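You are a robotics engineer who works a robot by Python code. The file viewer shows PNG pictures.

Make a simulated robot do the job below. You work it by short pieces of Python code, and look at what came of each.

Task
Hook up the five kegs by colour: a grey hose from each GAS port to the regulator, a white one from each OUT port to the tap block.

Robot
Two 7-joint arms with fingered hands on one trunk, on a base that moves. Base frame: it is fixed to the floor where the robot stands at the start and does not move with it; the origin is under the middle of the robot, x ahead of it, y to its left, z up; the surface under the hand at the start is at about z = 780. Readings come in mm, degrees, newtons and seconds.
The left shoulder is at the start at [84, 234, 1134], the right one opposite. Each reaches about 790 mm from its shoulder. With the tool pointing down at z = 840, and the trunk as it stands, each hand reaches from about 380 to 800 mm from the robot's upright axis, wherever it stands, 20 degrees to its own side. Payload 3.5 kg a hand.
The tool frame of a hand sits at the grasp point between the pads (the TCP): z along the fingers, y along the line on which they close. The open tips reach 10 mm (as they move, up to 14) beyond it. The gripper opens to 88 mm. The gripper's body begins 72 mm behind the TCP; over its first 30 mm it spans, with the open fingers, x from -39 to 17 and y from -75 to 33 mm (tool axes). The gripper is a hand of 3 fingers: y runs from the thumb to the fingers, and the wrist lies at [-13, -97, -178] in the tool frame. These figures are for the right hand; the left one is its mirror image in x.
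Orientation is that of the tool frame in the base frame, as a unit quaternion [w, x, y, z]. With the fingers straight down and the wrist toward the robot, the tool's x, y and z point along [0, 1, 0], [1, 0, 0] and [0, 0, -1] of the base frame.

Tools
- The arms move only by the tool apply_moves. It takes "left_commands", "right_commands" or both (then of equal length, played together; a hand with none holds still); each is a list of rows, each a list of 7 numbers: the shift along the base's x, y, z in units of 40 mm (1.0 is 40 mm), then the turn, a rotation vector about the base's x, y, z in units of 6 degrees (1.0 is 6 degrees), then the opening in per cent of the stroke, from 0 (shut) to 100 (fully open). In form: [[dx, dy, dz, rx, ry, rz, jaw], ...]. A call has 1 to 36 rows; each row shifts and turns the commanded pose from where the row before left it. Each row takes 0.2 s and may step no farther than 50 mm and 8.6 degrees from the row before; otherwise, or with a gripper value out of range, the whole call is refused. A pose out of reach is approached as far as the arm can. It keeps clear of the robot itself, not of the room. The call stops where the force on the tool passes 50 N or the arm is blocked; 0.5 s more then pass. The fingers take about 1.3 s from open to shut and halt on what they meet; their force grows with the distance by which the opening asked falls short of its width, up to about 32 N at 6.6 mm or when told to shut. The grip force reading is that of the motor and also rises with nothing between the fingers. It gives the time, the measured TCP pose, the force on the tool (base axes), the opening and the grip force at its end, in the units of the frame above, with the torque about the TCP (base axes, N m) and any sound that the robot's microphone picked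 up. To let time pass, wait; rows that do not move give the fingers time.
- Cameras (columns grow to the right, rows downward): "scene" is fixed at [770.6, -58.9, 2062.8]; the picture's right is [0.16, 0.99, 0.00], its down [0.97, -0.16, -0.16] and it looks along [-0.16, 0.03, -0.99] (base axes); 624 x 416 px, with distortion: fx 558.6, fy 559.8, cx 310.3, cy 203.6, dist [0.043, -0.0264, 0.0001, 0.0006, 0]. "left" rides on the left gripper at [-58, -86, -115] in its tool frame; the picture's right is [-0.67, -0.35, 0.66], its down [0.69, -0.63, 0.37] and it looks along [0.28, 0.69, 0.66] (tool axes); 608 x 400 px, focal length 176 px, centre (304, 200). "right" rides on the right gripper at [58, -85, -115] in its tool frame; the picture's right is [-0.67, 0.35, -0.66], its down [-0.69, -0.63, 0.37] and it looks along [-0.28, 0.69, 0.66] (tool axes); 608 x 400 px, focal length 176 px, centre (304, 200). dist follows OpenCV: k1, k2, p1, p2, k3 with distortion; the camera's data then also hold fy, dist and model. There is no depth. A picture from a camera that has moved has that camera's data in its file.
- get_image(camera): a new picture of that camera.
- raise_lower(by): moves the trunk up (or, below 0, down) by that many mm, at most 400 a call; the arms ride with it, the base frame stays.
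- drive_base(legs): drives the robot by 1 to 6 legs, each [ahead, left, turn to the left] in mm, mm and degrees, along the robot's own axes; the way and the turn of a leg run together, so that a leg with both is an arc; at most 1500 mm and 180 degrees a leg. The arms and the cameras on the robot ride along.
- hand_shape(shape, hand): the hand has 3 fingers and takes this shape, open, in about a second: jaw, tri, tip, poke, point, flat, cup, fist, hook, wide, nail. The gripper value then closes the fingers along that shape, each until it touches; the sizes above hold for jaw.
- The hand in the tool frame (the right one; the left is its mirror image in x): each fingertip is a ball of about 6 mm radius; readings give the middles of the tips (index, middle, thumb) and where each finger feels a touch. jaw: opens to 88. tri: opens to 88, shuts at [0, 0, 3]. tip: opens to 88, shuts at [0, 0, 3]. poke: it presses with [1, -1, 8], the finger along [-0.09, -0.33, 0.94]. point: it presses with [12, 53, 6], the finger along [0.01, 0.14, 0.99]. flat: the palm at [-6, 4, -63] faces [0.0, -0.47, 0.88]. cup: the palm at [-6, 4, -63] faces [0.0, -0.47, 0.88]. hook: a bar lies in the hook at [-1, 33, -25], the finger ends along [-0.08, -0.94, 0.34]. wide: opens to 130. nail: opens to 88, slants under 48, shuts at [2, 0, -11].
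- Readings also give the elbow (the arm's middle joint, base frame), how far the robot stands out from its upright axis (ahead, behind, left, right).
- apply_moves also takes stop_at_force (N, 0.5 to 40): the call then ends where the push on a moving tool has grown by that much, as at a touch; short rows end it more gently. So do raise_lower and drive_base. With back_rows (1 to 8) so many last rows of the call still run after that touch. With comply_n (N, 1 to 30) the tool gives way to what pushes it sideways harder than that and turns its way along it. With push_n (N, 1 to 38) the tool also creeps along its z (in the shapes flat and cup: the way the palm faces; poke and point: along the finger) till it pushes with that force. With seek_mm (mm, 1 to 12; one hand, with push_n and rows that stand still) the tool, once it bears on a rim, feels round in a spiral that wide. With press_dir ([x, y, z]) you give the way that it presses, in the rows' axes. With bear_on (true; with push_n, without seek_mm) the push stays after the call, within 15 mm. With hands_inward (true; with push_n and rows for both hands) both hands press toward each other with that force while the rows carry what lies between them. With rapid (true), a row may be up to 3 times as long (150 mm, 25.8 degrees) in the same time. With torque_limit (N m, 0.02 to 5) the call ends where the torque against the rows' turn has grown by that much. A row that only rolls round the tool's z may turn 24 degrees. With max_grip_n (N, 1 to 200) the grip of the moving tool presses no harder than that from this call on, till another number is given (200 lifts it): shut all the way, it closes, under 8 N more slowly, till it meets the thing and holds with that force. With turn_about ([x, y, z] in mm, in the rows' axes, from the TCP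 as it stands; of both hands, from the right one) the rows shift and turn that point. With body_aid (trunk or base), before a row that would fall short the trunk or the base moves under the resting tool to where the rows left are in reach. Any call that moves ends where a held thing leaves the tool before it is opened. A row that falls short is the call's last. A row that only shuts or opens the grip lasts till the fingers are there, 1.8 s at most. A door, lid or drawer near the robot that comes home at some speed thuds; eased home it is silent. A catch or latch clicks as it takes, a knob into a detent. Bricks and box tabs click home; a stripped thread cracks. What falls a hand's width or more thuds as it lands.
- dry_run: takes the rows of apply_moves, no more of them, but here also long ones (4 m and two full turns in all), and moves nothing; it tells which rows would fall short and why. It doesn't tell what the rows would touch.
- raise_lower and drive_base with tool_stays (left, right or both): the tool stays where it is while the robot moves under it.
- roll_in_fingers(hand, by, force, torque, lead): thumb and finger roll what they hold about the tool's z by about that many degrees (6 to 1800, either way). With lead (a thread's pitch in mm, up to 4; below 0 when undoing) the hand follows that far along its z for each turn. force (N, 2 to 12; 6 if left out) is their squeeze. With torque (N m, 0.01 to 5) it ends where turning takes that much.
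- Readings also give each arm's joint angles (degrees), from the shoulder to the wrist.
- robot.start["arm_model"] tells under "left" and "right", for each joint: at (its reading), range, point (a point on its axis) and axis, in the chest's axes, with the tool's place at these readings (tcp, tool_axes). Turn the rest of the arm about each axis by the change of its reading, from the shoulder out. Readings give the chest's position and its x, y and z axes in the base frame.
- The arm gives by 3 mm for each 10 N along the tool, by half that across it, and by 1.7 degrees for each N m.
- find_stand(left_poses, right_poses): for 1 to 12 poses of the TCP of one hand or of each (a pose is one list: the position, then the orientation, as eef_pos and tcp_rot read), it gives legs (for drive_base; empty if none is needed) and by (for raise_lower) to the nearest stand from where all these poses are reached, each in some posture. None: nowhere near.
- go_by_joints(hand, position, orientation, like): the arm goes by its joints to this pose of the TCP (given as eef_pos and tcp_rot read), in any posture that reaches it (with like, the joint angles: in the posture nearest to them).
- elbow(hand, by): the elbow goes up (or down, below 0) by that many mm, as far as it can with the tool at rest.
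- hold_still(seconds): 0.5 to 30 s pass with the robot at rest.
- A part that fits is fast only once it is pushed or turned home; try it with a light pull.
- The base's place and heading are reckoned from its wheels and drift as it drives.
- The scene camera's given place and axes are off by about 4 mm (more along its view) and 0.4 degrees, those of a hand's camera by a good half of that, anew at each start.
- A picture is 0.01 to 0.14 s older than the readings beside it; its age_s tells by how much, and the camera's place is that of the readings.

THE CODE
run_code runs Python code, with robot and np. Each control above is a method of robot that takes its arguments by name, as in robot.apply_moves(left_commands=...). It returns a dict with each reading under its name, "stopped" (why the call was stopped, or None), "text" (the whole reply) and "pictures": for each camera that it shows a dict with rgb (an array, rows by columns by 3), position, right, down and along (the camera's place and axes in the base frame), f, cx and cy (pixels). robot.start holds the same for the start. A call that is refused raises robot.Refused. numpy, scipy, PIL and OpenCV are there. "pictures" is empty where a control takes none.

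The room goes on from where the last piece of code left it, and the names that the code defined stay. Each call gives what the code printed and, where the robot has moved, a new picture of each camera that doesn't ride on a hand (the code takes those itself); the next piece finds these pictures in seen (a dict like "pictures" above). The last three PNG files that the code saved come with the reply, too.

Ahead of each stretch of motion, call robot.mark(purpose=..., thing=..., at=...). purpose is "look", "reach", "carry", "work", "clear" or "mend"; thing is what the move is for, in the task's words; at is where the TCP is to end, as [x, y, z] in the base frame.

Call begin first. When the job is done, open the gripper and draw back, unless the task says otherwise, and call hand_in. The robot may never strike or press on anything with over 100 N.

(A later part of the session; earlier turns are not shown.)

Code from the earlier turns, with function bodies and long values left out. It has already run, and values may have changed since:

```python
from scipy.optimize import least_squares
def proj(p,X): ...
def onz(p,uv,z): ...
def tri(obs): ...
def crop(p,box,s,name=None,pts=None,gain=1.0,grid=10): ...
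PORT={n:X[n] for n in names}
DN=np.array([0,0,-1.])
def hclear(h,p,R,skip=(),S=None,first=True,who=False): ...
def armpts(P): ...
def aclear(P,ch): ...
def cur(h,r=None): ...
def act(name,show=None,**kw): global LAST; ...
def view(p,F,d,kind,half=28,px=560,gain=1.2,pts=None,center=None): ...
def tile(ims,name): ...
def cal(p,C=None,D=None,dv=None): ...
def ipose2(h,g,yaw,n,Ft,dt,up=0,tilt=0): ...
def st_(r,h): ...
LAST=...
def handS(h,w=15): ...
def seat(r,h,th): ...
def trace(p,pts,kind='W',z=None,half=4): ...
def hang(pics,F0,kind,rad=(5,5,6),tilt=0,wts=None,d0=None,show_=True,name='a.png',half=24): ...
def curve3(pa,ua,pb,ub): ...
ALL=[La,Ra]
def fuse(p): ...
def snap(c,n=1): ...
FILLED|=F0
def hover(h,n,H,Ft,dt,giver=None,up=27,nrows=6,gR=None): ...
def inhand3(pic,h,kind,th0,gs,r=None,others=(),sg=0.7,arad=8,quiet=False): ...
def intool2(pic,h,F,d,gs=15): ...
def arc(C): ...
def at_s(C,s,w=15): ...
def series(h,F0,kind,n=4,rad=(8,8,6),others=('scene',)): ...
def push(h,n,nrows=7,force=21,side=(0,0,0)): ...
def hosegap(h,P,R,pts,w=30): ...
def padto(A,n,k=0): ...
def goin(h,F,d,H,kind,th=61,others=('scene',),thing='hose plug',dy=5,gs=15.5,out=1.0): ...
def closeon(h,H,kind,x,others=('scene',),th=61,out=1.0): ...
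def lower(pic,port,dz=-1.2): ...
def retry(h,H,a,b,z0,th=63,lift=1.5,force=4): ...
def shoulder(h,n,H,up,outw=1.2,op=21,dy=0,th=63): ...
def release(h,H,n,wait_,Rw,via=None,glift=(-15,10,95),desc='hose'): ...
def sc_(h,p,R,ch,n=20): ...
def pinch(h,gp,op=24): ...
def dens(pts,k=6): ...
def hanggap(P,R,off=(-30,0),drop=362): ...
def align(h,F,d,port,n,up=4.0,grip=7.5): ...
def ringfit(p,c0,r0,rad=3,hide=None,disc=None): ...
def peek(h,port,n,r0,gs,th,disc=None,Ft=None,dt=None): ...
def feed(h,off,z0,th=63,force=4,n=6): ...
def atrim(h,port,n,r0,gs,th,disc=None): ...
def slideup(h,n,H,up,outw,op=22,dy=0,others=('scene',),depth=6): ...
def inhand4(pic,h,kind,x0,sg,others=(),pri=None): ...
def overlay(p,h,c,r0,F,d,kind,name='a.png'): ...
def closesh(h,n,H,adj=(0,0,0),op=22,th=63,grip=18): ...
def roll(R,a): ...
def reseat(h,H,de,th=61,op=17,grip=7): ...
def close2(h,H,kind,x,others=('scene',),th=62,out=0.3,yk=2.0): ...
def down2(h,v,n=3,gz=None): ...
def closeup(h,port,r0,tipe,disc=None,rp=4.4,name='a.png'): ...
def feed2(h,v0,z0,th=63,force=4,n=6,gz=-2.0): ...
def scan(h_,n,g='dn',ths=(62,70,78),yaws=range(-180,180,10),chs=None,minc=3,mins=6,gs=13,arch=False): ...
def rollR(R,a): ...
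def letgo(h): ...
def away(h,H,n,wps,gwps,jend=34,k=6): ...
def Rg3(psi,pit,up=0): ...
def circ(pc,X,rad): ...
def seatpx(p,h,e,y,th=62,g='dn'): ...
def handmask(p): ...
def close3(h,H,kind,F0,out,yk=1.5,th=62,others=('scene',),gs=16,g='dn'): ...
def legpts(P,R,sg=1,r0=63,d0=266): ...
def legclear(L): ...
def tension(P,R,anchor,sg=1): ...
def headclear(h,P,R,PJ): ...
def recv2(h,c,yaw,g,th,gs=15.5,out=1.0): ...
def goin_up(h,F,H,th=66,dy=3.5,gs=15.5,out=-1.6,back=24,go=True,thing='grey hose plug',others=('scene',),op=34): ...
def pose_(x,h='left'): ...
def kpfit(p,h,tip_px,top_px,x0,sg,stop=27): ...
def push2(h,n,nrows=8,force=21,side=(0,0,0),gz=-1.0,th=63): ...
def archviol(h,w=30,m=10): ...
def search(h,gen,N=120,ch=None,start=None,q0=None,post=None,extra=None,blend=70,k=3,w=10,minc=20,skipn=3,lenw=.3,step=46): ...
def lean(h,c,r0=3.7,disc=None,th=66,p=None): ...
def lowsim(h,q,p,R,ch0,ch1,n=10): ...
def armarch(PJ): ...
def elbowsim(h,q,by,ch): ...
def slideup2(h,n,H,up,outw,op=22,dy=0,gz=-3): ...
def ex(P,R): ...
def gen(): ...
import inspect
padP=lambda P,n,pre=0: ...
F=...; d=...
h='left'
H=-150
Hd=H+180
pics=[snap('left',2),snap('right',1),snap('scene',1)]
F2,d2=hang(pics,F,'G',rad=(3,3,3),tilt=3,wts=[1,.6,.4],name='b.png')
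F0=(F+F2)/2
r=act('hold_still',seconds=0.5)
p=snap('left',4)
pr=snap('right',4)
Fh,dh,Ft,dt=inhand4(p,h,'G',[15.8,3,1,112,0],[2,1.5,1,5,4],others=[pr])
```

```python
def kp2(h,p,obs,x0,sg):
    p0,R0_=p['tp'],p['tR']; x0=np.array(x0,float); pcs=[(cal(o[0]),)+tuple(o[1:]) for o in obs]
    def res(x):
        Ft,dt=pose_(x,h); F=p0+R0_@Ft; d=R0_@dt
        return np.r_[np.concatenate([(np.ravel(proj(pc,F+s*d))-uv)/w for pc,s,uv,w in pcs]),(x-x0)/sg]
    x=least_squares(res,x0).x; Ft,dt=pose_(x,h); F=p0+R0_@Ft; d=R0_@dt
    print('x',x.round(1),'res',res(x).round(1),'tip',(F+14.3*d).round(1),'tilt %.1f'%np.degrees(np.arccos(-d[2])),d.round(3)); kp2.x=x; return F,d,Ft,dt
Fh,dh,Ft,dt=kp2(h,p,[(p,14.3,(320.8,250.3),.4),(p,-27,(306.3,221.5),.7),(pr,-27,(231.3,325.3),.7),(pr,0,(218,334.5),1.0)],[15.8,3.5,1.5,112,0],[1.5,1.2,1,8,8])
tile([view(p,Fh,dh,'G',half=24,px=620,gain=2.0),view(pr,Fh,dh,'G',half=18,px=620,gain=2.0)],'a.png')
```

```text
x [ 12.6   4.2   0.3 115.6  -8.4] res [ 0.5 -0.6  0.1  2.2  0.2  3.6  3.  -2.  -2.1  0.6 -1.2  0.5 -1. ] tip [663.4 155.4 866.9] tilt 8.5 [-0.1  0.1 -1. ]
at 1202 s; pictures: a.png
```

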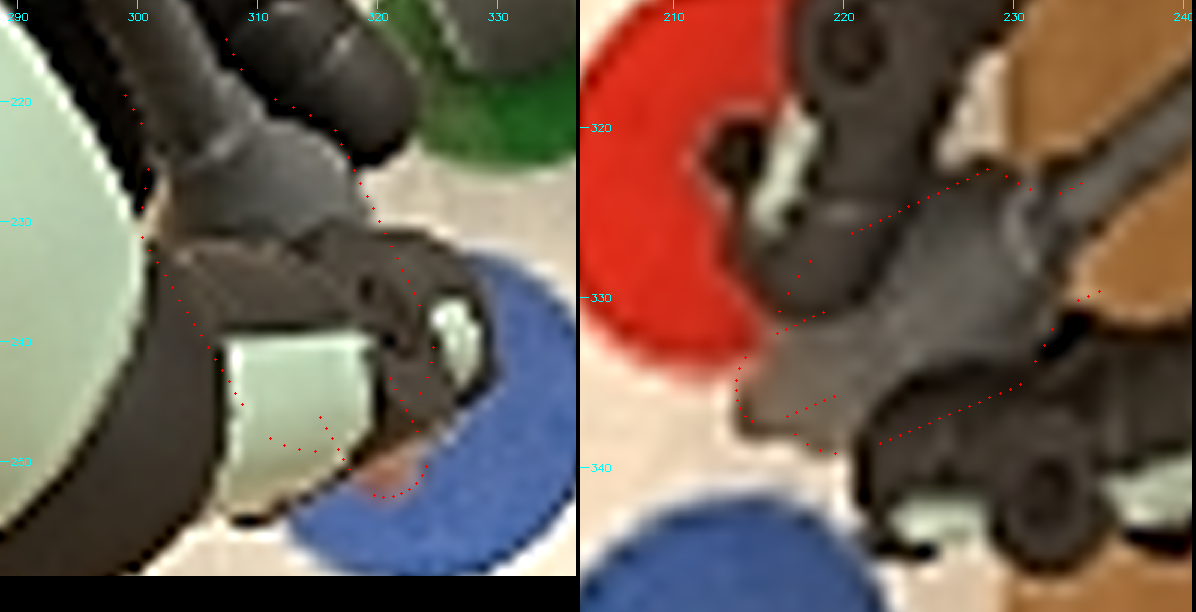

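```python
print(proj(cal(pr),[PORT['Rb'],PORT['Rr']]).round(1))
cb,s=ringfit(pr,PORT['Rb'],3.7,disc=17.8,rad=4); print(cb.round(1),s, proj(cal(pr),cb).round(1))
cl,s=ringfit(p,PORT['Rb'],3.7,disc=17.8,rad=2.5); print(cl.round(1),s)
cr,s=ringfit(p,PORT['Rr'],3.7,disc=17.8,rad=2.5); print(cr.round(1),s)
o=np.ravel(proj(cal(pr),cl))-np.ravel(proj(cal(pr),cb)); print('right px offset',o.round(2))
Fh,dh,Ft,dt=kp2(h,p,[(p,14.3,(320.8,250.3),.4),(p,-27,(306.3,221.5),.7),(pr,-27,np.array((231.3,325.3))+o,.7),(pr,14.3,np.array((215.3,336.3))+o,1.0)],[15.8,3.5,1.5,112,0],[1.5,1.2,1,8,8])
pr2=dict(pr); pr2['cx']=pr['cx']-o[0]; pr2['cy']=pr['cy']-o[1]
tile([view(p,Fh,dh,'G',half=24,px=620,gain=2.0),view(pr2,Fh,dh,'G',half=18,px=620,gain=2.0)],'a.png')
```

```text
[[211.7 357.3]
 [213.6 322.8]]
[671.6 136.5 830.3] 0.44429838016361634 [212.  356.1]
[671.  134.5 830.3] 0.37668110900027507
[679.5 179.6 830.3] 0.6113905766639369
right px offset [-0.2  1.7]
x [ 13.7   4.2   1.3 115.7  -8.6] res [ 0.4 -1.   0.2  2.1  0.5  2.4  0.7 -2.5 -1.4  0.6 -0.2  0.5 -1.1] tip [663.7 154.8 865.9] tilt 8.8 [-0.1  0.1 -1. ]
at 1202 s; pictures: a.png
```

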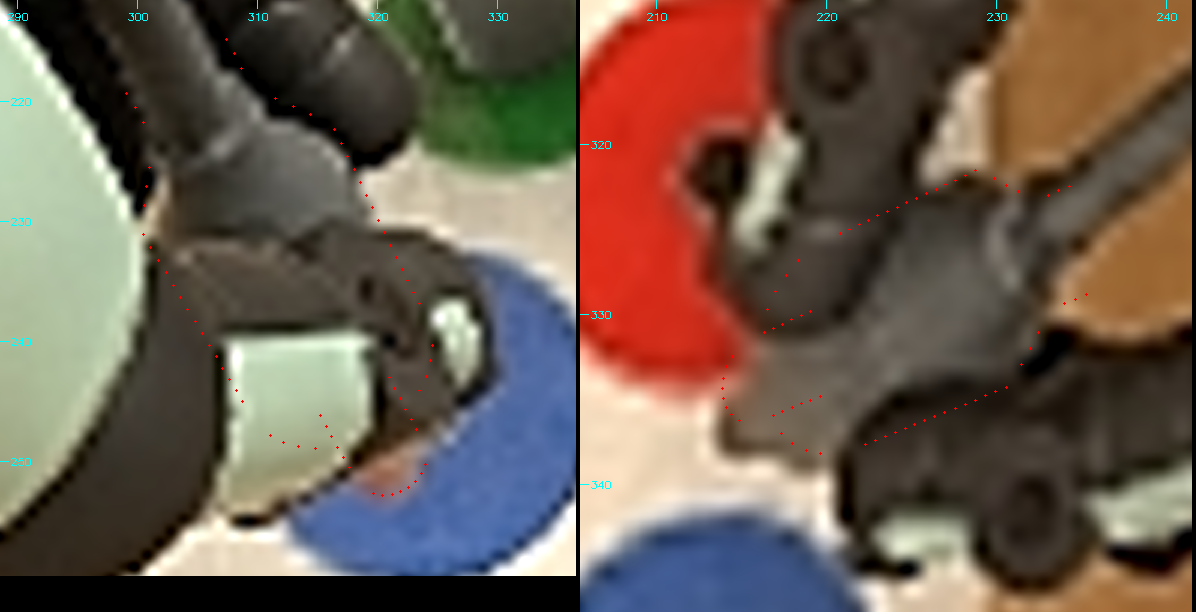

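```python
Fh,dh,Ft,dt=kp2(h,p,[(p,14.3,(320.8,250.3),.4),(p,-27,(306.3,221.5),2),(pr,14.3,np.array((215.3,336.3))+o,1.0)],[15.6,3.8,1.5,114,0],[.7,.8,.7,8,8]); x1=kp2.x
PORT['Rb']=np.array([671.0,134.6,830.3])
p1,R1=ipose2(h,'dn',Hd,'Rb',Ft,dt,up=18); print(p1.round(1),hclear(h,p1,R1,who=True,first=False,S=handS(h,11)))
r=hover(h,'Rb',Hd,Ft,dt,giver=np.array([8,-17,-32.]),up=18,nrows=6); st_(r,'right'); seat(r,h,114); print((cur(h)[0]-p1).round(1))
p=snap('left',4); pr=snap('right',4)
F_=p['tp']+p['tR']@Ft; d_=p['tR']@dt
tile([view(p,F_,d_,'G',half=24,px=620,gain=2.0),view(pr,F_,d_,'G',half=18,px=620,gain=2.0)],'b.png')
p,c=closeup(h,PORT['Rb'],3.7,F_+14.3*d_,disc=17.8,rp=3.0)
```

```text
x [ 15.8   3.9   1.8 116.5  -7.3] res [ 0.3 -0.5  0.6  1.2  0.5 -1.6  0.2  0.1  0.4  0.3 -0.9] tip [664.4 154.1 863.8] tilt 7.7 [-0.   0.1 -1. ]
[667.7 135.2 866.5] (18.9, 'plugRg', [-5.0, 31.0, -17.0])
t 1204.2 None pos [667.8, 136.5, 865.8] F [1.7, -0.4, -0.2] w 11.2 gf 4.7 touch [[-1.5, 7.1, 0.1], [7.8, 8.9, 3.3], [1.1, -4.3, 1.9]] 
t 1204.2 None pos [637.7, 145.3, 1070.9] F [-0.7, -0.3, 0.3] w 0.0 gf 5.5 touch None 
t 1204.2 gf 4.7 w 11.2 centre [-4.3  1.7] ridges -2.8 3.4 tips y [ 8.5 12.8 -8.4]
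[ 0.1  1.3 -0.7]
port [670.5 135.2 830.3] tip est - port [0.9 0.4 3.5] hole px [322.9 251.5] tip px [320.9 250.1] above hole px [321.9 249.7] J [[-0.97, -0.11, -0.27], [0.01, 0.91, -0.53]]
at 1204 s; pictures: scene, b.png, a.png
```

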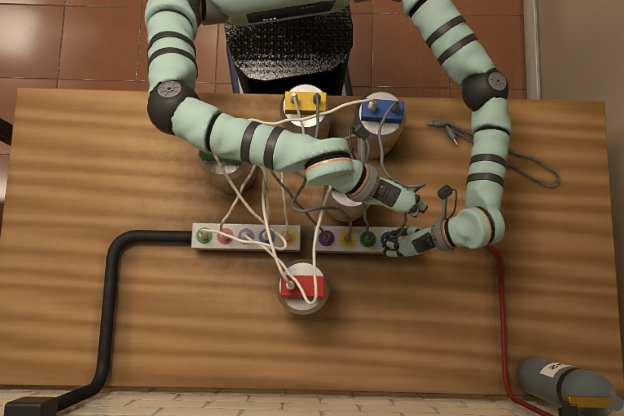

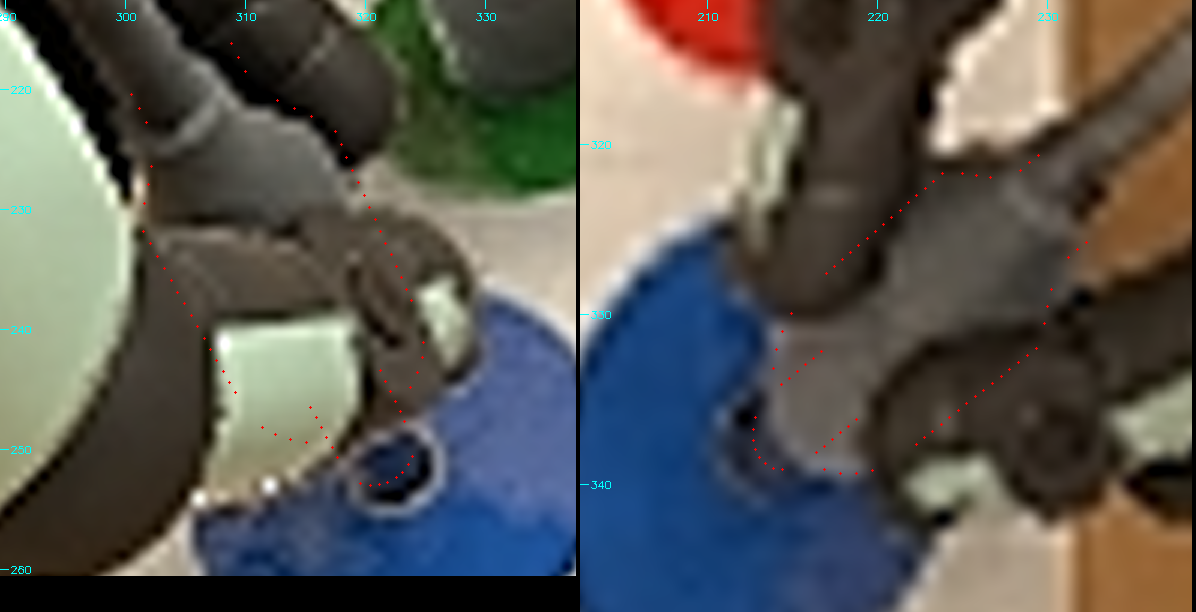

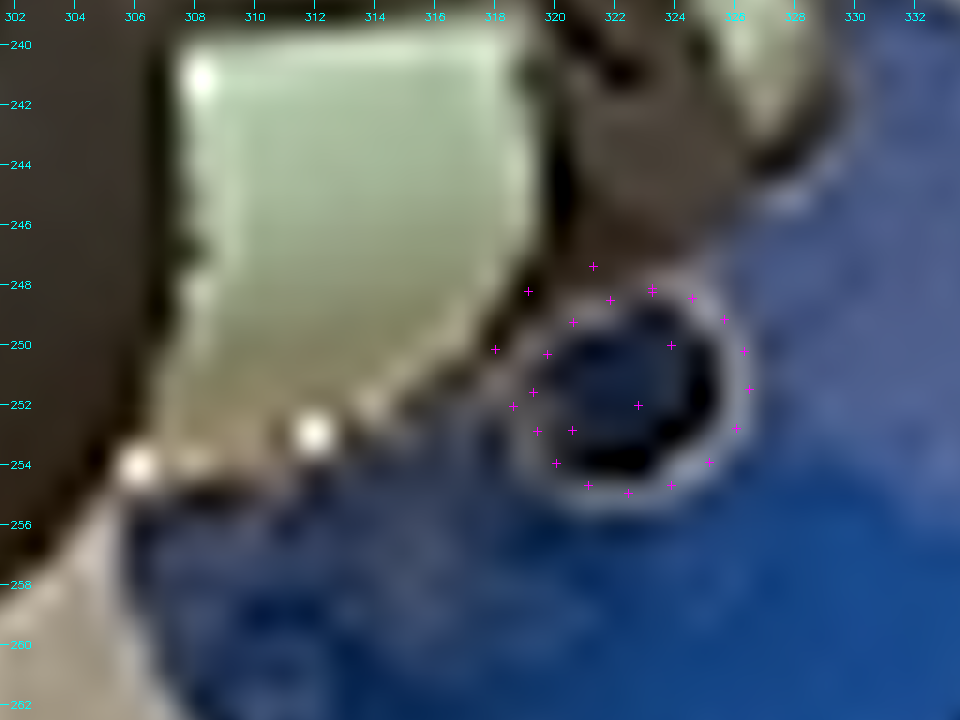

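```python
robot.mark(purpose='work',thing='plug into the blue regulator port',at=[667.6,136.,853.])
z0=cur(h)[0][2]-3.5
dep,p=feed2(h,(-0.2,-0.5),z0,th=114,n=7,force=4.5)
pr=snap('right',3); crop(pr,(195,305,255,365),14,'b.png',gain=2.0,grid=5)
```

```text
t 1206.1 stopped in row 6 (left hand): the force on the tool changed by as much as was asked; the commanded pose now lies on the row's line, as far along as the tool got pos [668.5, 136.7, 857.6] F [0.0, -0.5, 0.2] w 10.1 gf 7.3 touch [[-2.6, 7.5, -1.0], [8.1, 8.5, 3.2], [0.6, -4.2, 0.7]] 
depth 4.7
t 1206.1 gf 7.3 w 10.1 centre [-4.1  1.9] ridges -3.0 4.1 tips y [ 7.2 12.3 -7.7]
at 1206 s; pictures: scene, a.png, b.png
```

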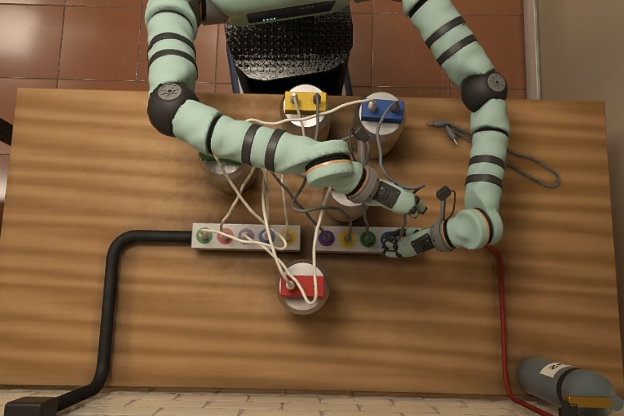

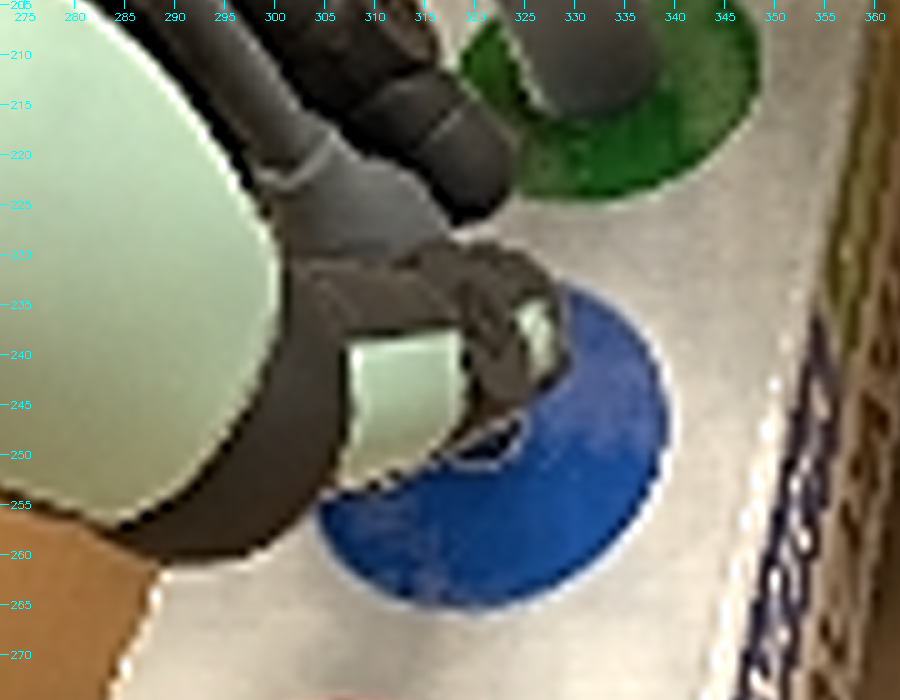

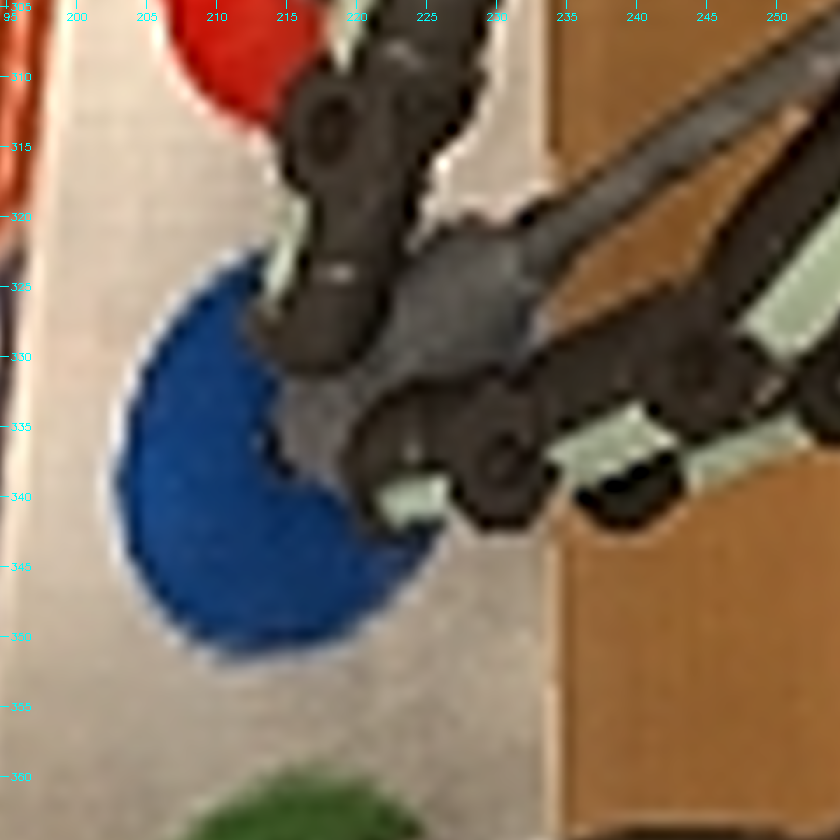

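```python
p,c2,g_,dl=lean(h,PORT['Rb'],3.7,disc=17.8,th=114); print(dl.round(3))
pr=snap('right',4); cb,s=ringfit(pr,PORT['Rr'],3.7,disc=17.8,rad=4); o=np.ravel(proj(cal(pr),PORT['Rr']))-np.ravel(proj(cal(pr),cb)); print(o)
Fq=c2+[0,0,9.5]
pr2=dict(pr); pr2['cx']=pr['cx']-o[0]; pr2['cy']=pr['cy']-o[1]
Ftop,e=tri([(cal(p),(303,220.5)),(cal(pr2),(232.3,323.3))]); print('top rel port',(Ftop-c2).round(1),e)
tile([view(p,Fq,DN,'G',half=24,px=620,gain=2.0),view(pr2,Fq,DN,'G',half=18,px=620,gain=2.0)],'b.png'); print(cur(h)[1].round(2), cur('right')[0]-c2)
```

```text
t 1206.1 gf 7.3 w 10.1 centre [-4.1  1.9] ridges -3.0 4.1 tips y [ 7.2 12.3 -7.7]
port [670.3 135.4 830.3] grip rel port [ 2.6  0.1 24.9]
[-0.1 -0.  -1. ]
[-0.3  1. ]
top rel port [ 3.6  0.1 42.1] [array([-0.4, -0.1]), array([-0.3,  0.1])]
[[ 0.8  0.5 -0.3]
 [ 0.4 -0.9 -0.3]
 [-0.4  0.1 -0.9]] [-31.5  12.7 230.2]
at 1206 s; pictures: b.png
```

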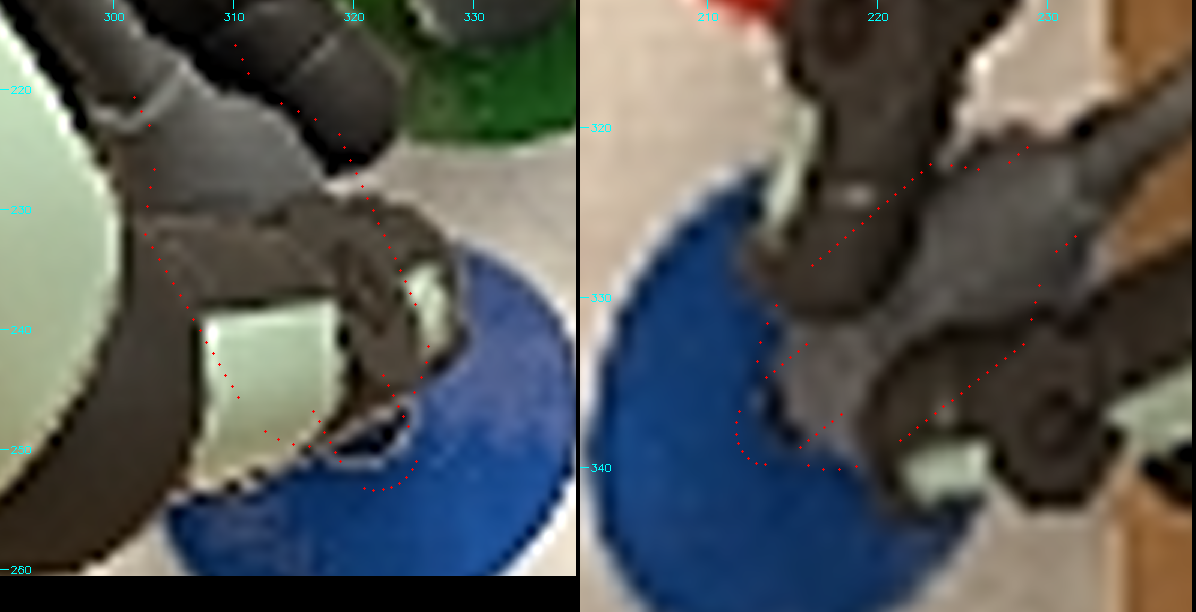

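```python
for i,q in enumerate(ALL[-30:]): print(len(ALL)-30+i,q['name'],np.round(q['position']).astype(int).tolist(),np.round(q.get('tp',[0]),1).tolist())
```

```text
736 right [472, 137, 1284] [590.5, 194.4, 1203.5]
737 left [479, 413, 1116] [538.0, 351.5, 986.7]
738 scene [771, -59, 2063] [0]
739 right [472, 137, 1284] [590.6, 194.4, 1203.3]
740 left [479, 413, 1116] [538.0, 351.5, 986.7]
741 right [515, 98, 1181] [628.8, 165.0, 1101.5]
742 left [635, 274, 1038] [683.9, 203.1, 909.4]
743 left [635, 274, 1038] [683.9, 203.2, 909.4]
744 right [515, 98, 1181] [628.8, 165.0, 1101.6]
745 scene [771, -59, 2063] [0]
746 left [635, 274, 1038] [683.9, 203.2, 909.4]
747 right [515, 98, 1181] [628.8, 165.0, 1101.6]
748 scene [771, -59, 2063] [0]
749 left [635, 274, 1038] [683.9, 203.2, 909.4]
750 right [515, 98, 1181] [628.8, 165.0, 1101.6]
751 scene [771, -59, 2063] [0]
752 left [615, 222, 1025] [662.0, 150.1, 895.9]
753 right [515, 98, 1181] [628.9, 165.0, 1101.4]
754 scene [771, -59, 2063] [0]
755 left [614, 222, 1025] [662.1, 150.4, 896.2]
756 right [515, 98, 1181] [628.9, 164.9, 1101.5]
757 left [614, 222, 1025] [662.1, 150.4, 896.2]
758 right [515, 98, 1181] [629.0, 164.9, 1101.5]
759 left [616, 224, 983] [668.1, 136.2, 866.3]
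760 right [523, 79, 1150] [637.4, 146.3, 1070.8]
761 left [616, 224, 983] [668.1, 136.2, 866.3]
762 left [616, 223, 974] [668.3, 135.4, 857.8]
763 right [525, 81, 1140] [639.1, 147.8, 1060.8]
764 left [616, 223, 974] [668.3, 135.4, 857.8]
765 right [525, 81, 1140] [639.1, 147.8, 1060.8]
at 1206 s; pictures: none, as the robot has not moved
```

```python
def offc(q):
    cb,s=ringfit(q,PORT['Rb'],3.7,disc=17.8,rad=4); o=np.ravel(proj(cal(q),PORT['Rb']))-np.ravel(proj(cal(q),cb)); q2=dict(q); q2['cx']=q['cx']-o[0]; q2['cy']=q['cy']-o[1]; return q2,o
ims=[]
for il,ir,ul,ur in ((752,753,(307.5,220.3),(229.5,327.3)),(757,758,(306.3,221.5),(231.3,325.3)),(759,760,(305.3,222),(229.6,323.6)),(764,765,(303,220.5),(232.3,323.3))):
    q2,o=offc(ALL[ir]); X,e=tri([(cal(ALL[il]),ul),(cal(q2),ur)]); print(il,o.round(1),'top',X.round(1),'rel TCP',(X-ALL[il]['tp']).round(1),e)
    ims.append(np.concatenate([crop(ALL[il],(292,208,322,238),10,gain=2.2,grid=5,pts=[ul]),crop(ALL[ir],(220,315,240,335),15,gain=2.2,grid=5,pts=[ur])],0))
tile(ims,'a.png')
```

```text
752 [0.2 1.6] top [662.5 148.9 910. ] rel TCP [ 0.5 -1.2 14.1] [array([1.4, 0.4]), array([ 0.9, -0.3])]
757 [-0.2  1.6] top [664.1 150.3 910.8] rel TCP [ 2.  -0.2 14.6] [array([0.5, 0.2]), array([ 0.4, -0.1])]
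759 [0.3 0.9] top [672.4 135.6 877.7] rel TCP [ 4.3 -0.6 11.4] [array([0.1, 0. ]), array([ 0.1, -0. ])]
764 [-0.2  1.6] top [674.2 134.9 871.7] rel TCP [ 5.9 -0.5 13.9] [array([-0.4, -0.1]), array([-0.3,  0.1])]
at 1206 s; pictures: a.png
```

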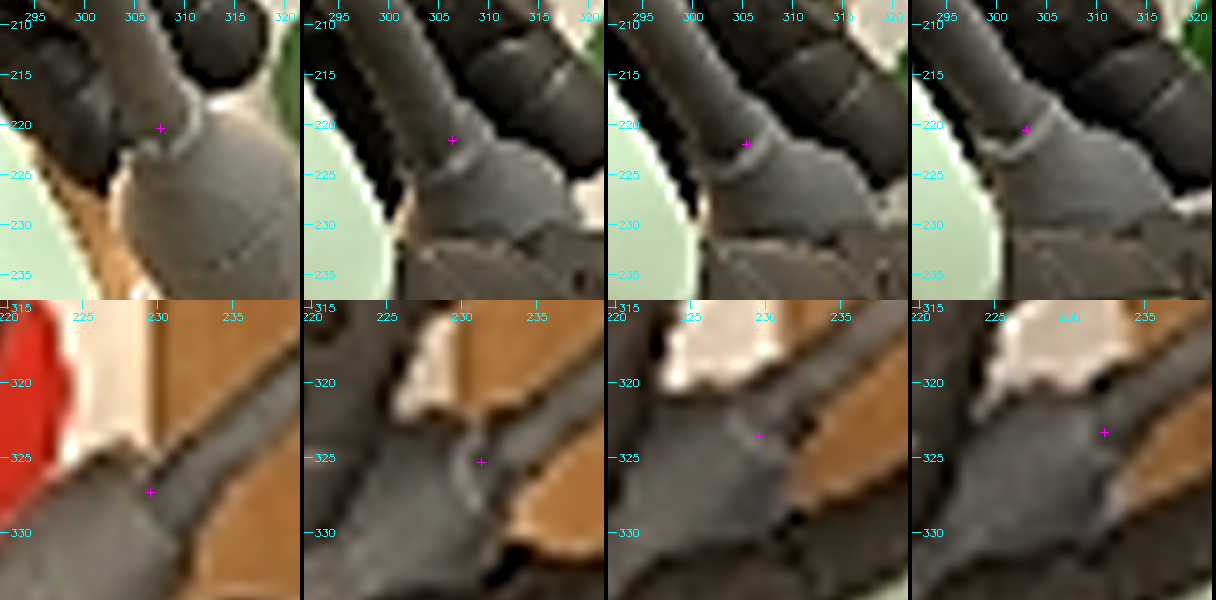

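```python
p=slideup2(h,'Rb',Hd,10.6,1.0,op=22,dy=0,gz=0)
pr=snap('right',3); pr2,o=offc(pr)
Fs,ds=hang([p,pr2],c2+[0.5,0,9.3],'G',rad=(2,2,2),tilt=6,wts=[1,.6],nopin=True); intool2(p,h,Fs,ds,26.5); print((Fs-c2).round(1),ds.round(3))
```

```text
t 1208.4 None pos [668.1, 136.0, 868.7] F [-0.3, -0.3, 0.4] w 17.6 gf 0.1 touch None 
front [671.4 135.1 839.4] d [-0.06, -0.01, -1.0] scores [0.18, 0.36]
plug in tool: along 26.5 out 5.2 y 2.4 theta 113.3
[ 1.1 -0.3  9.1] [-0.1 -0.  -1. ]
at 1208 s; pictures: scene, b.png, a.png
```

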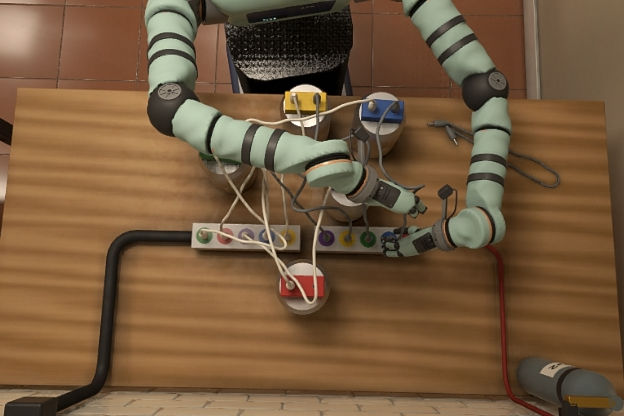

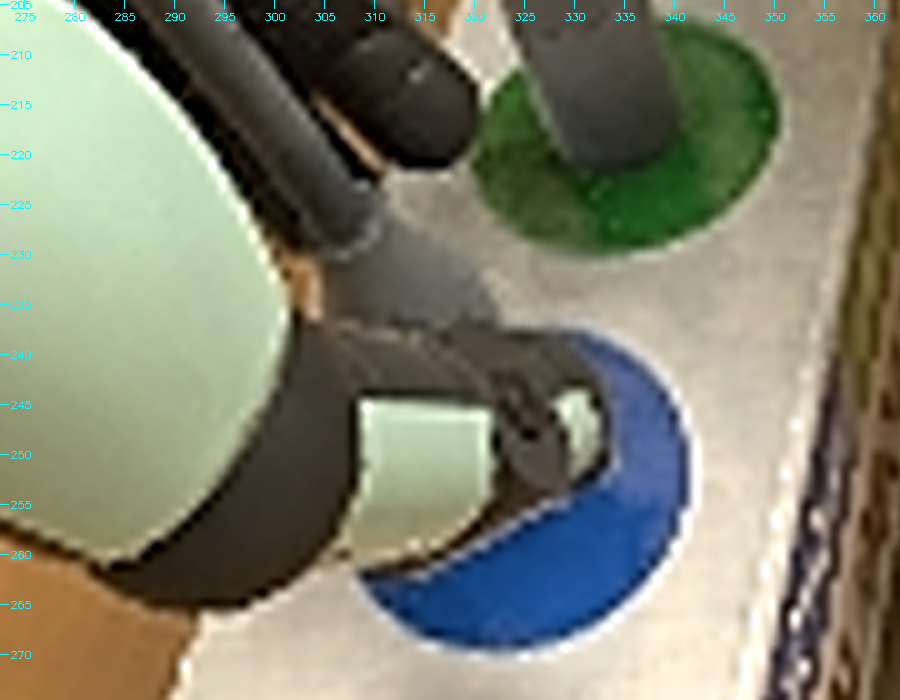

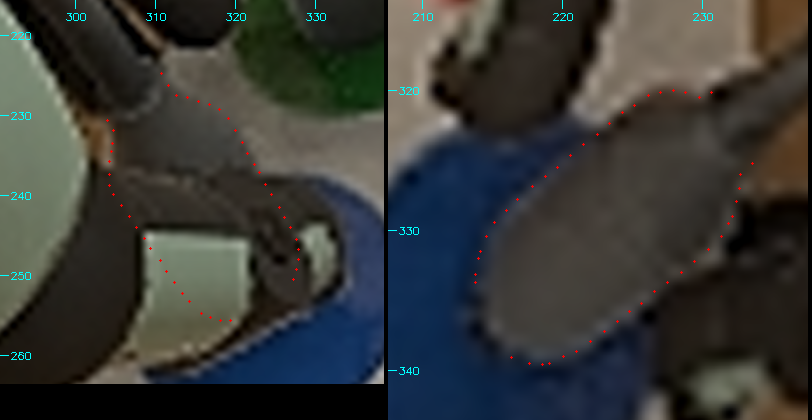

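```python
X,e=tri([(cal(p),(307.2,227.3)),(cal(pr2),(230.6,323.6))]); print('top',(X-c2).round(1),e); dd=(c2+[0,0,-5]-X); dd/=np.linalg.norm(dd); a=intool2(p,h,X+33*dd,dd,26.5)
ok=closesh(h,'Rb',Hd,adj=(3.7,0.8,0),op=22,th=114,grip=18); print(ok, (cur(h)[0]-c2).round(1), LAST['left_fingertips'])
pr=snap('right',3); crop(pr,(195,305,255,365),14,'a.png',gain=2.0,grid=5)
```

```text
top [ 2.4 -0.2 42.3] [array([1. , 0.3]), array([ 0.7, -0.3])]
plug in tool: along 26.3 out 4.6 y 2.3 theta 114.0
t 1210.2 None pos [671.4, 138.2, 869.1] F [-0.1, -1.0, 1.5] w 6.8 gf 12.6 touch [[-1.9, 2.2, 1.9], [8.3, 7.6, 4.5], [0.7, -3.9, 3.7]] 
t 1210.2 gf 12.6 w 6.8 centre [-5.3 -0.4] ridges -2.0 3.7 tips y [ 5.2  9.2 -7.7]
TCP over port 38.8
False [ 1.1  2.8 38.8] [[-4.6, 5.2, 1.5], [9.7, 9.2, 3.2], [-2.2, -7.7, 0.7]]
at 1210 s; pictures: scene, b.png, a.png
```

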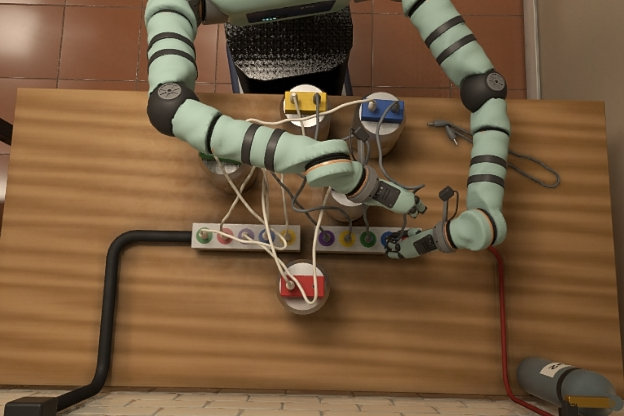

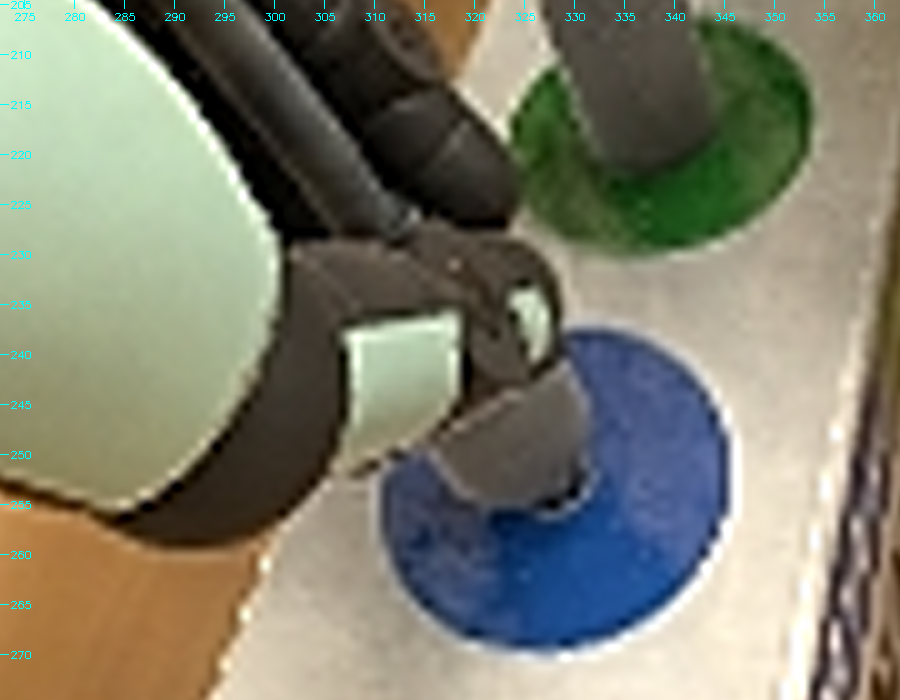

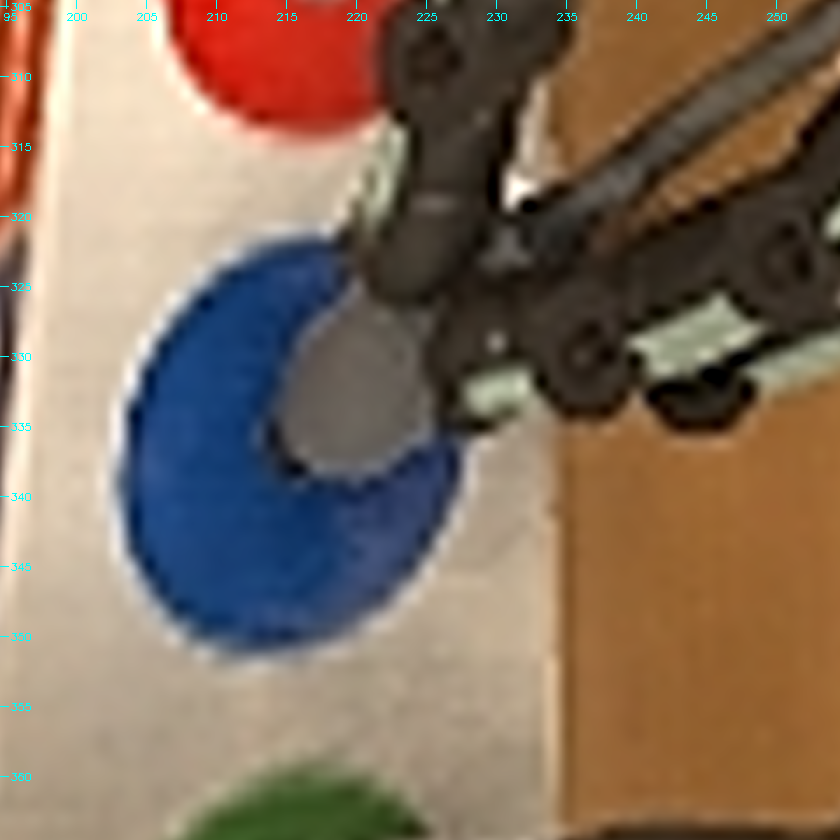

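```python
p=snap('left',4); pr=snap('right',4); pr2,o=offc(pr); st_(LAST,h)
c3,s=ringfit(p,PORT['Rb'],3.7,disc=17.8,rad=1.5); print(c3.round(1))
Fs,ds=hang([p,pr2],c3+[0.5,0,9.3],'G',rad=(2,2,2),tilt=8,wts=[1,.8],nopin=True,name='b.png'); intool2(p,h,Fs,ds,26.5); print((Fs-c3).round(1),ds.round(3))
tile([view(p,c3+[0,0,9.3],DN,'G',half=24,px=620,gain=2.4),view(pr2,c3+[0,0,9.3],DN,'G',half=18,px=620,gain=2.4)],'a.png')
print(proj(cal(p),p['tp']+np.array(LAST['left_fingertips'])@p['tR'].T).round(1))
```

```text
t 1210.2 None pos [671.4, 138.2, 869.1] F [-0.1, -1.0, 1.5] w 6.8 gf 12.6 touch [[-1.9, 2.2, 1.9], [8.3, 7.6, 4.5], [0.7, -3.9, 3.7]] 
[670.1 135.4 830.3]
front [672.4 135.8 836.6] d [0.13, 0.05, -0.99] scores [0.24, 0.27]
plug in tool: along 30.3 out -3.0 y 0.3 theta 124.5
[2.3 0.4 6.3] [ 0.1  0.  -1. ]
[[316.6 223.2]
 [305.3 230.6]
 [320.2 236.1]]
at 1210 s; pictures: b.png, a.png
```

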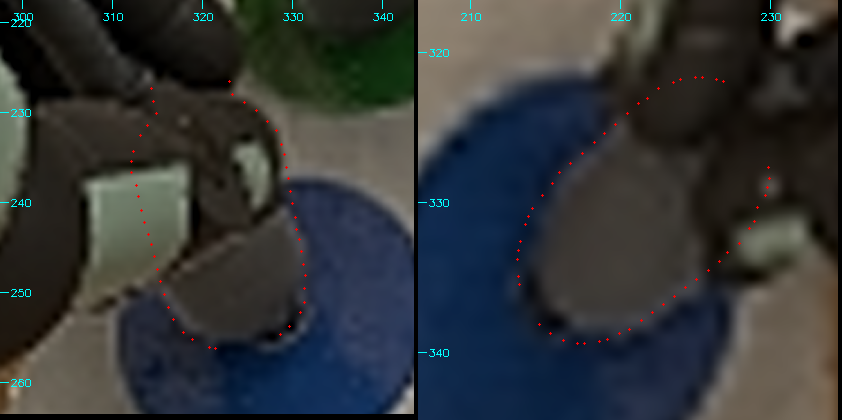

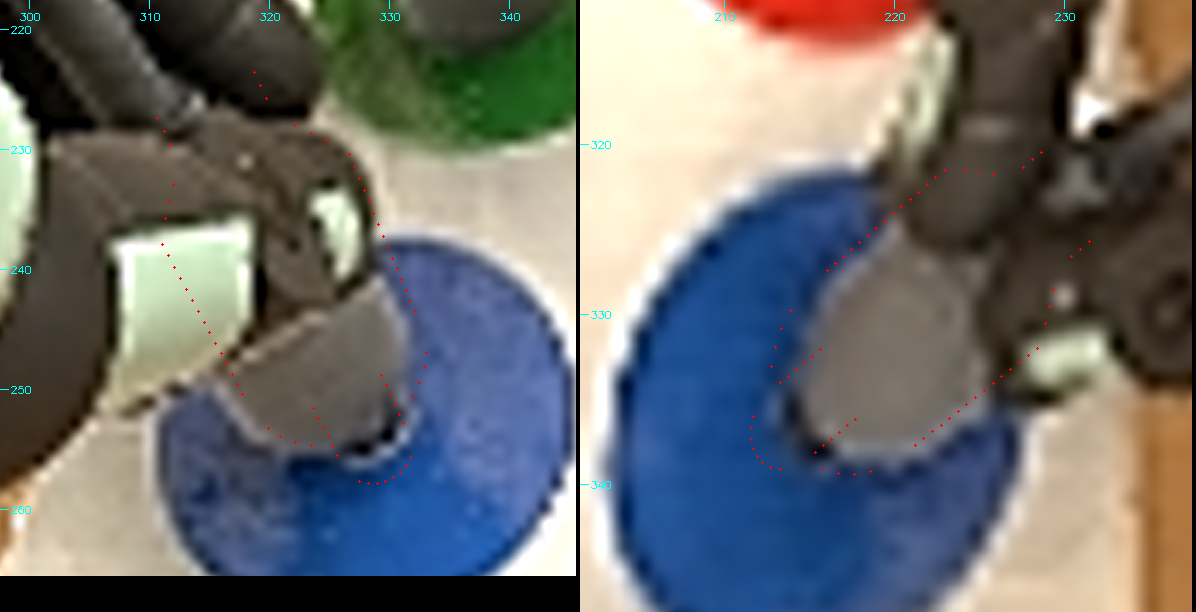

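```python
X,e=tri([(cal(p),(311.6,226.0)),(cal(pr2),(232.3,322.2))]); print('top',(X-c3).round(1),e)
T=p['tp']+np.array(LAST['left_fingertips'])@p['tR'].T; print((T-c3).round(1)); C=p['tp']+np.array(LAST['left_touch'])@p['tR'].T; print((C-c3).round(1))
print((onz(cal(p),(311.6,226.0),830.3+42)-c3).round(1),(onz(cal(pr2),(232.3,322.2),830.3+42)-c3).round(1))
s=least_squares(lambda x:np.linalg.norm((T-c3)[:,:2]-x[:2],axis=1)-x[2],[2,2,10]).x; print('circum',s.round(1))
```

```text
top [ 3.   0.2 43.7] [array([-0.3, -0.1]), array([-0.2,  0.1])]
[[-0.2 -4.8 40.7]
 [12.8 -3.1 33.4]
 [-4.4  7.5 38.7]]
[[ 0.4 -1.3 38.8]
 [10.4 -2.7 32.7]
 [-1.1  4.4 35.2]]
[ 3.5 -1.1 42. ] [ 4.3  0.5 42. ]
circum [ 5.3  3.9 10.3]
at 1210 s; pictures: none, as the robot has not moved
```

```python
r=push2(h,'Rb',9,21,side=(-2.4,-0.4,0),gz=-0.9,th=114)
pr=snap('right',3); crop(pr,(195,305,255,365),14,'a.png',gain=2.0,grid=5)
```

```text
t 1212.7 stopped in row 9 (left hand): the force on the tool changed by as much as was asked; the commanded pose now lies on the row's line, as far along as the tool got pos [669.1, 136.3, 859.2] F [-1.2, 0.4, 6.3] w 7.0 gf 18.1 touch [None, [8.3, 8.8, 3.0], [-2.6, -0.6, 1.5]] snap
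went 9.9 TCP over port 28.9 [[-5.8, 0.7, 0.1], [9.2, 12.1, 3.8], [-3.9, -3.6, 0.8]]
at 1213 s; pictures: scene, b.png, a.png
```

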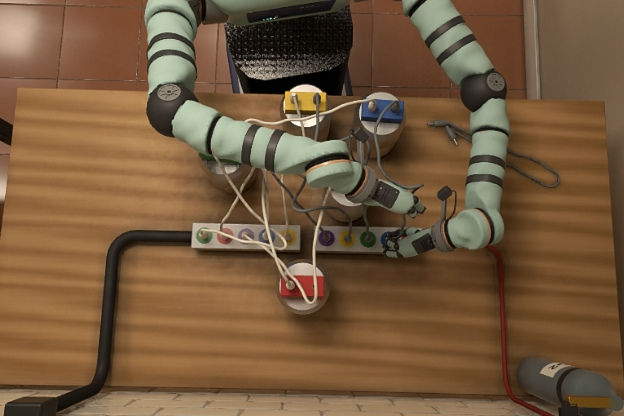

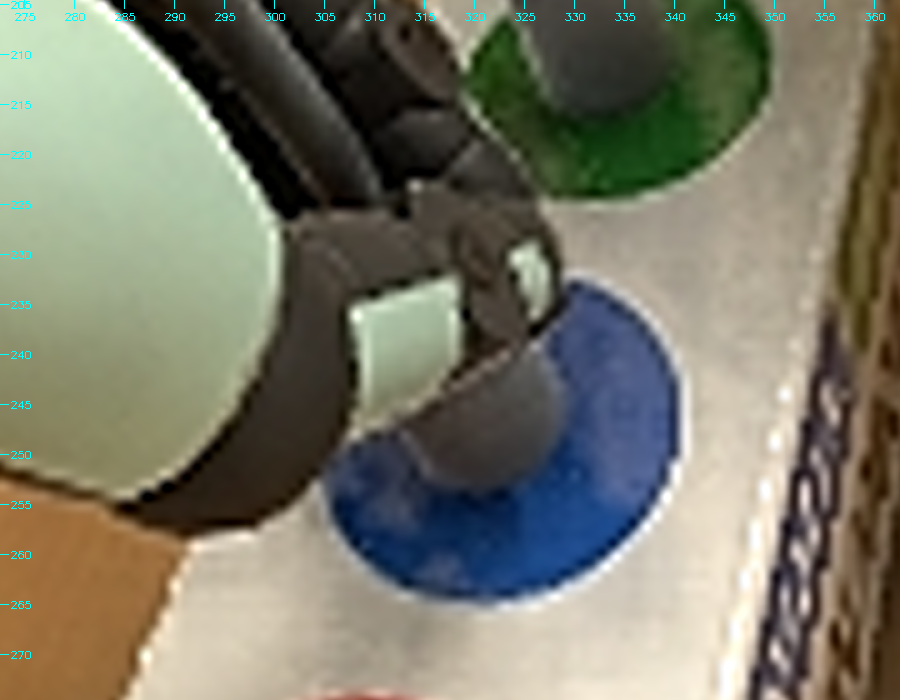

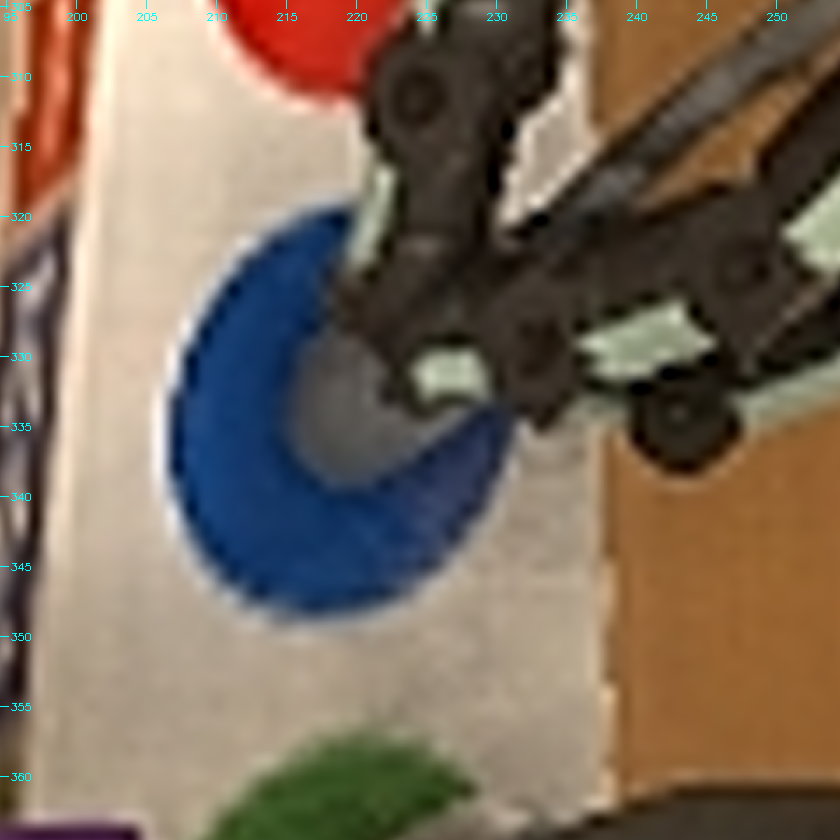

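```python
FILLED.add('Rb')
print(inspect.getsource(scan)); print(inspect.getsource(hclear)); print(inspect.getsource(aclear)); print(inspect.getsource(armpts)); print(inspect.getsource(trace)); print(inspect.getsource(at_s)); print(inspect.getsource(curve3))
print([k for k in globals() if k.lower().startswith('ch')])
```

```text
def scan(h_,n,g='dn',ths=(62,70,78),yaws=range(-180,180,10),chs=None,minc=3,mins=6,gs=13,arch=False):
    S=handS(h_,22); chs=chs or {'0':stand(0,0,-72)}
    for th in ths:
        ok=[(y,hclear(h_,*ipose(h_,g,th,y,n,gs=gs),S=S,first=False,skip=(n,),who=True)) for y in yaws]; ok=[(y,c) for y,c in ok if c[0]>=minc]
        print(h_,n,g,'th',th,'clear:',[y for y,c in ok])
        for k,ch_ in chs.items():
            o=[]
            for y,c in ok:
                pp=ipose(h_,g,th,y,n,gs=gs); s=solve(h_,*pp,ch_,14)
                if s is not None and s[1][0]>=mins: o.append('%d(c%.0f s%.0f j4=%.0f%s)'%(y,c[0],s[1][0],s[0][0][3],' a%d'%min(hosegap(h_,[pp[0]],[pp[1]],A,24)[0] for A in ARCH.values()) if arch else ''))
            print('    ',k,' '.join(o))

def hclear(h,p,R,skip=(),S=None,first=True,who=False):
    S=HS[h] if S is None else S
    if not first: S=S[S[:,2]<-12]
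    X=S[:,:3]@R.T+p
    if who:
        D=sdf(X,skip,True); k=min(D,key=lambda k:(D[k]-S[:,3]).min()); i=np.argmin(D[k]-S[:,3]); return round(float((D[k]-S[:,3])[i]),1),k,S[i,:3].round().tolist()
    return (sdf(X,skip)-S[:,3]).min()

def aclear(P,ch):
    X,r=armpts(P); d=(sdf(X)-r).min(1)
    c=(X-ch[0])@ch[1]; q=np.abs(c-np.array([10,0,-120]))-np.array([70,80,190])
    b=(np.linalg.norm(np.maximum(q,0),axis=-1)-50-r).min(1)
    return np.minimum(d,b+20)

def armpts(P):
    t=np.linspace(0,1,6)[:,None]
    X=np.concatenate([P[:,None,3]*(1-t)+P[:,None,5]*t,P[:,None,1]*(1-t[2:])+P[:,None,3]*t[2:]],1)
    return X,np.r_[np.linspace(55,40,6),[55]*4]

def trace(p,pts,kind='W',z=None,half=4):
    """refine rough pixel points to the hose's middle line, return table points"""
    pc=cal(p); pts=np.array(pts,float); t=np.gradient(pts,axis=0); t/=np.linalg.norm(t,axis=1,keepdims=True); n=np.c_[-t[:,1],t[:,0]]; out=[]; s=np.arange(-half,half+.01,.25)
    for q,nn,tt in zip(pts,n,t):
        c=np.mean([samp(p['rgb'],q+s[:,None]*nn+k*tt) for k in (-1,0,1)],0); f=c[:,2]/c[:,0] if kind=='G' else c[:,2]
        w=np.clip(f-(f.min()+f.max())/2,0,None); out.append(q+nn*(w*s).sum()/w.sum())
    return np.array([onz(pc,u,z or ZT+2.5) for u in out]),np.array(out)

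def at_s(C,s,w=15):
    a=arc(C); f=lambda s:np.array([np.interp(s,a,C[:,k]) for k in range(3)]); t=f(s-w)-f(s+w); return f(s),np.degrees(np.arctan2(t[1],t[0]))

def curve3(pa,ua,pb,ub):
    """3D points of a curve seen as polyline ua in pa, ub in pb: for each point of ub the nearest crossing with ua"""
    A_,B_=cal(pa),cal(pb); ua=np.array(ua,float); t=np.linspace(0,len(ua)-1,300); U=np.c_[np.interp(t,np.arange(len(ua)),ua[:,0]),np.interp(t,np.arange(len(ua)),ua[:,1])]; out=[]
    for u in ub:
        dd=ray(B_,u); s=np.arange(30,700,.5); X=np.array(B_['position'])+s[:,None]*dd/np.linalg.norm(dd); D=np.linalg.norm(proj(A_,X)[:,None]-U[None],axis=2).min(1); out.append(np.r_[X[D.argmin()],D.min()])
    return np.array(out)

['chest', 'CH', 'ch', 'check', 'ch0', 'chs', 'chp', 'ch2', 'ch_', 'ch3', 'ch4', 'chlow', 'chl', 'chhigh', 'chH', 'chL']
at 1213 s; pictures: none, as the robot has not moved
```

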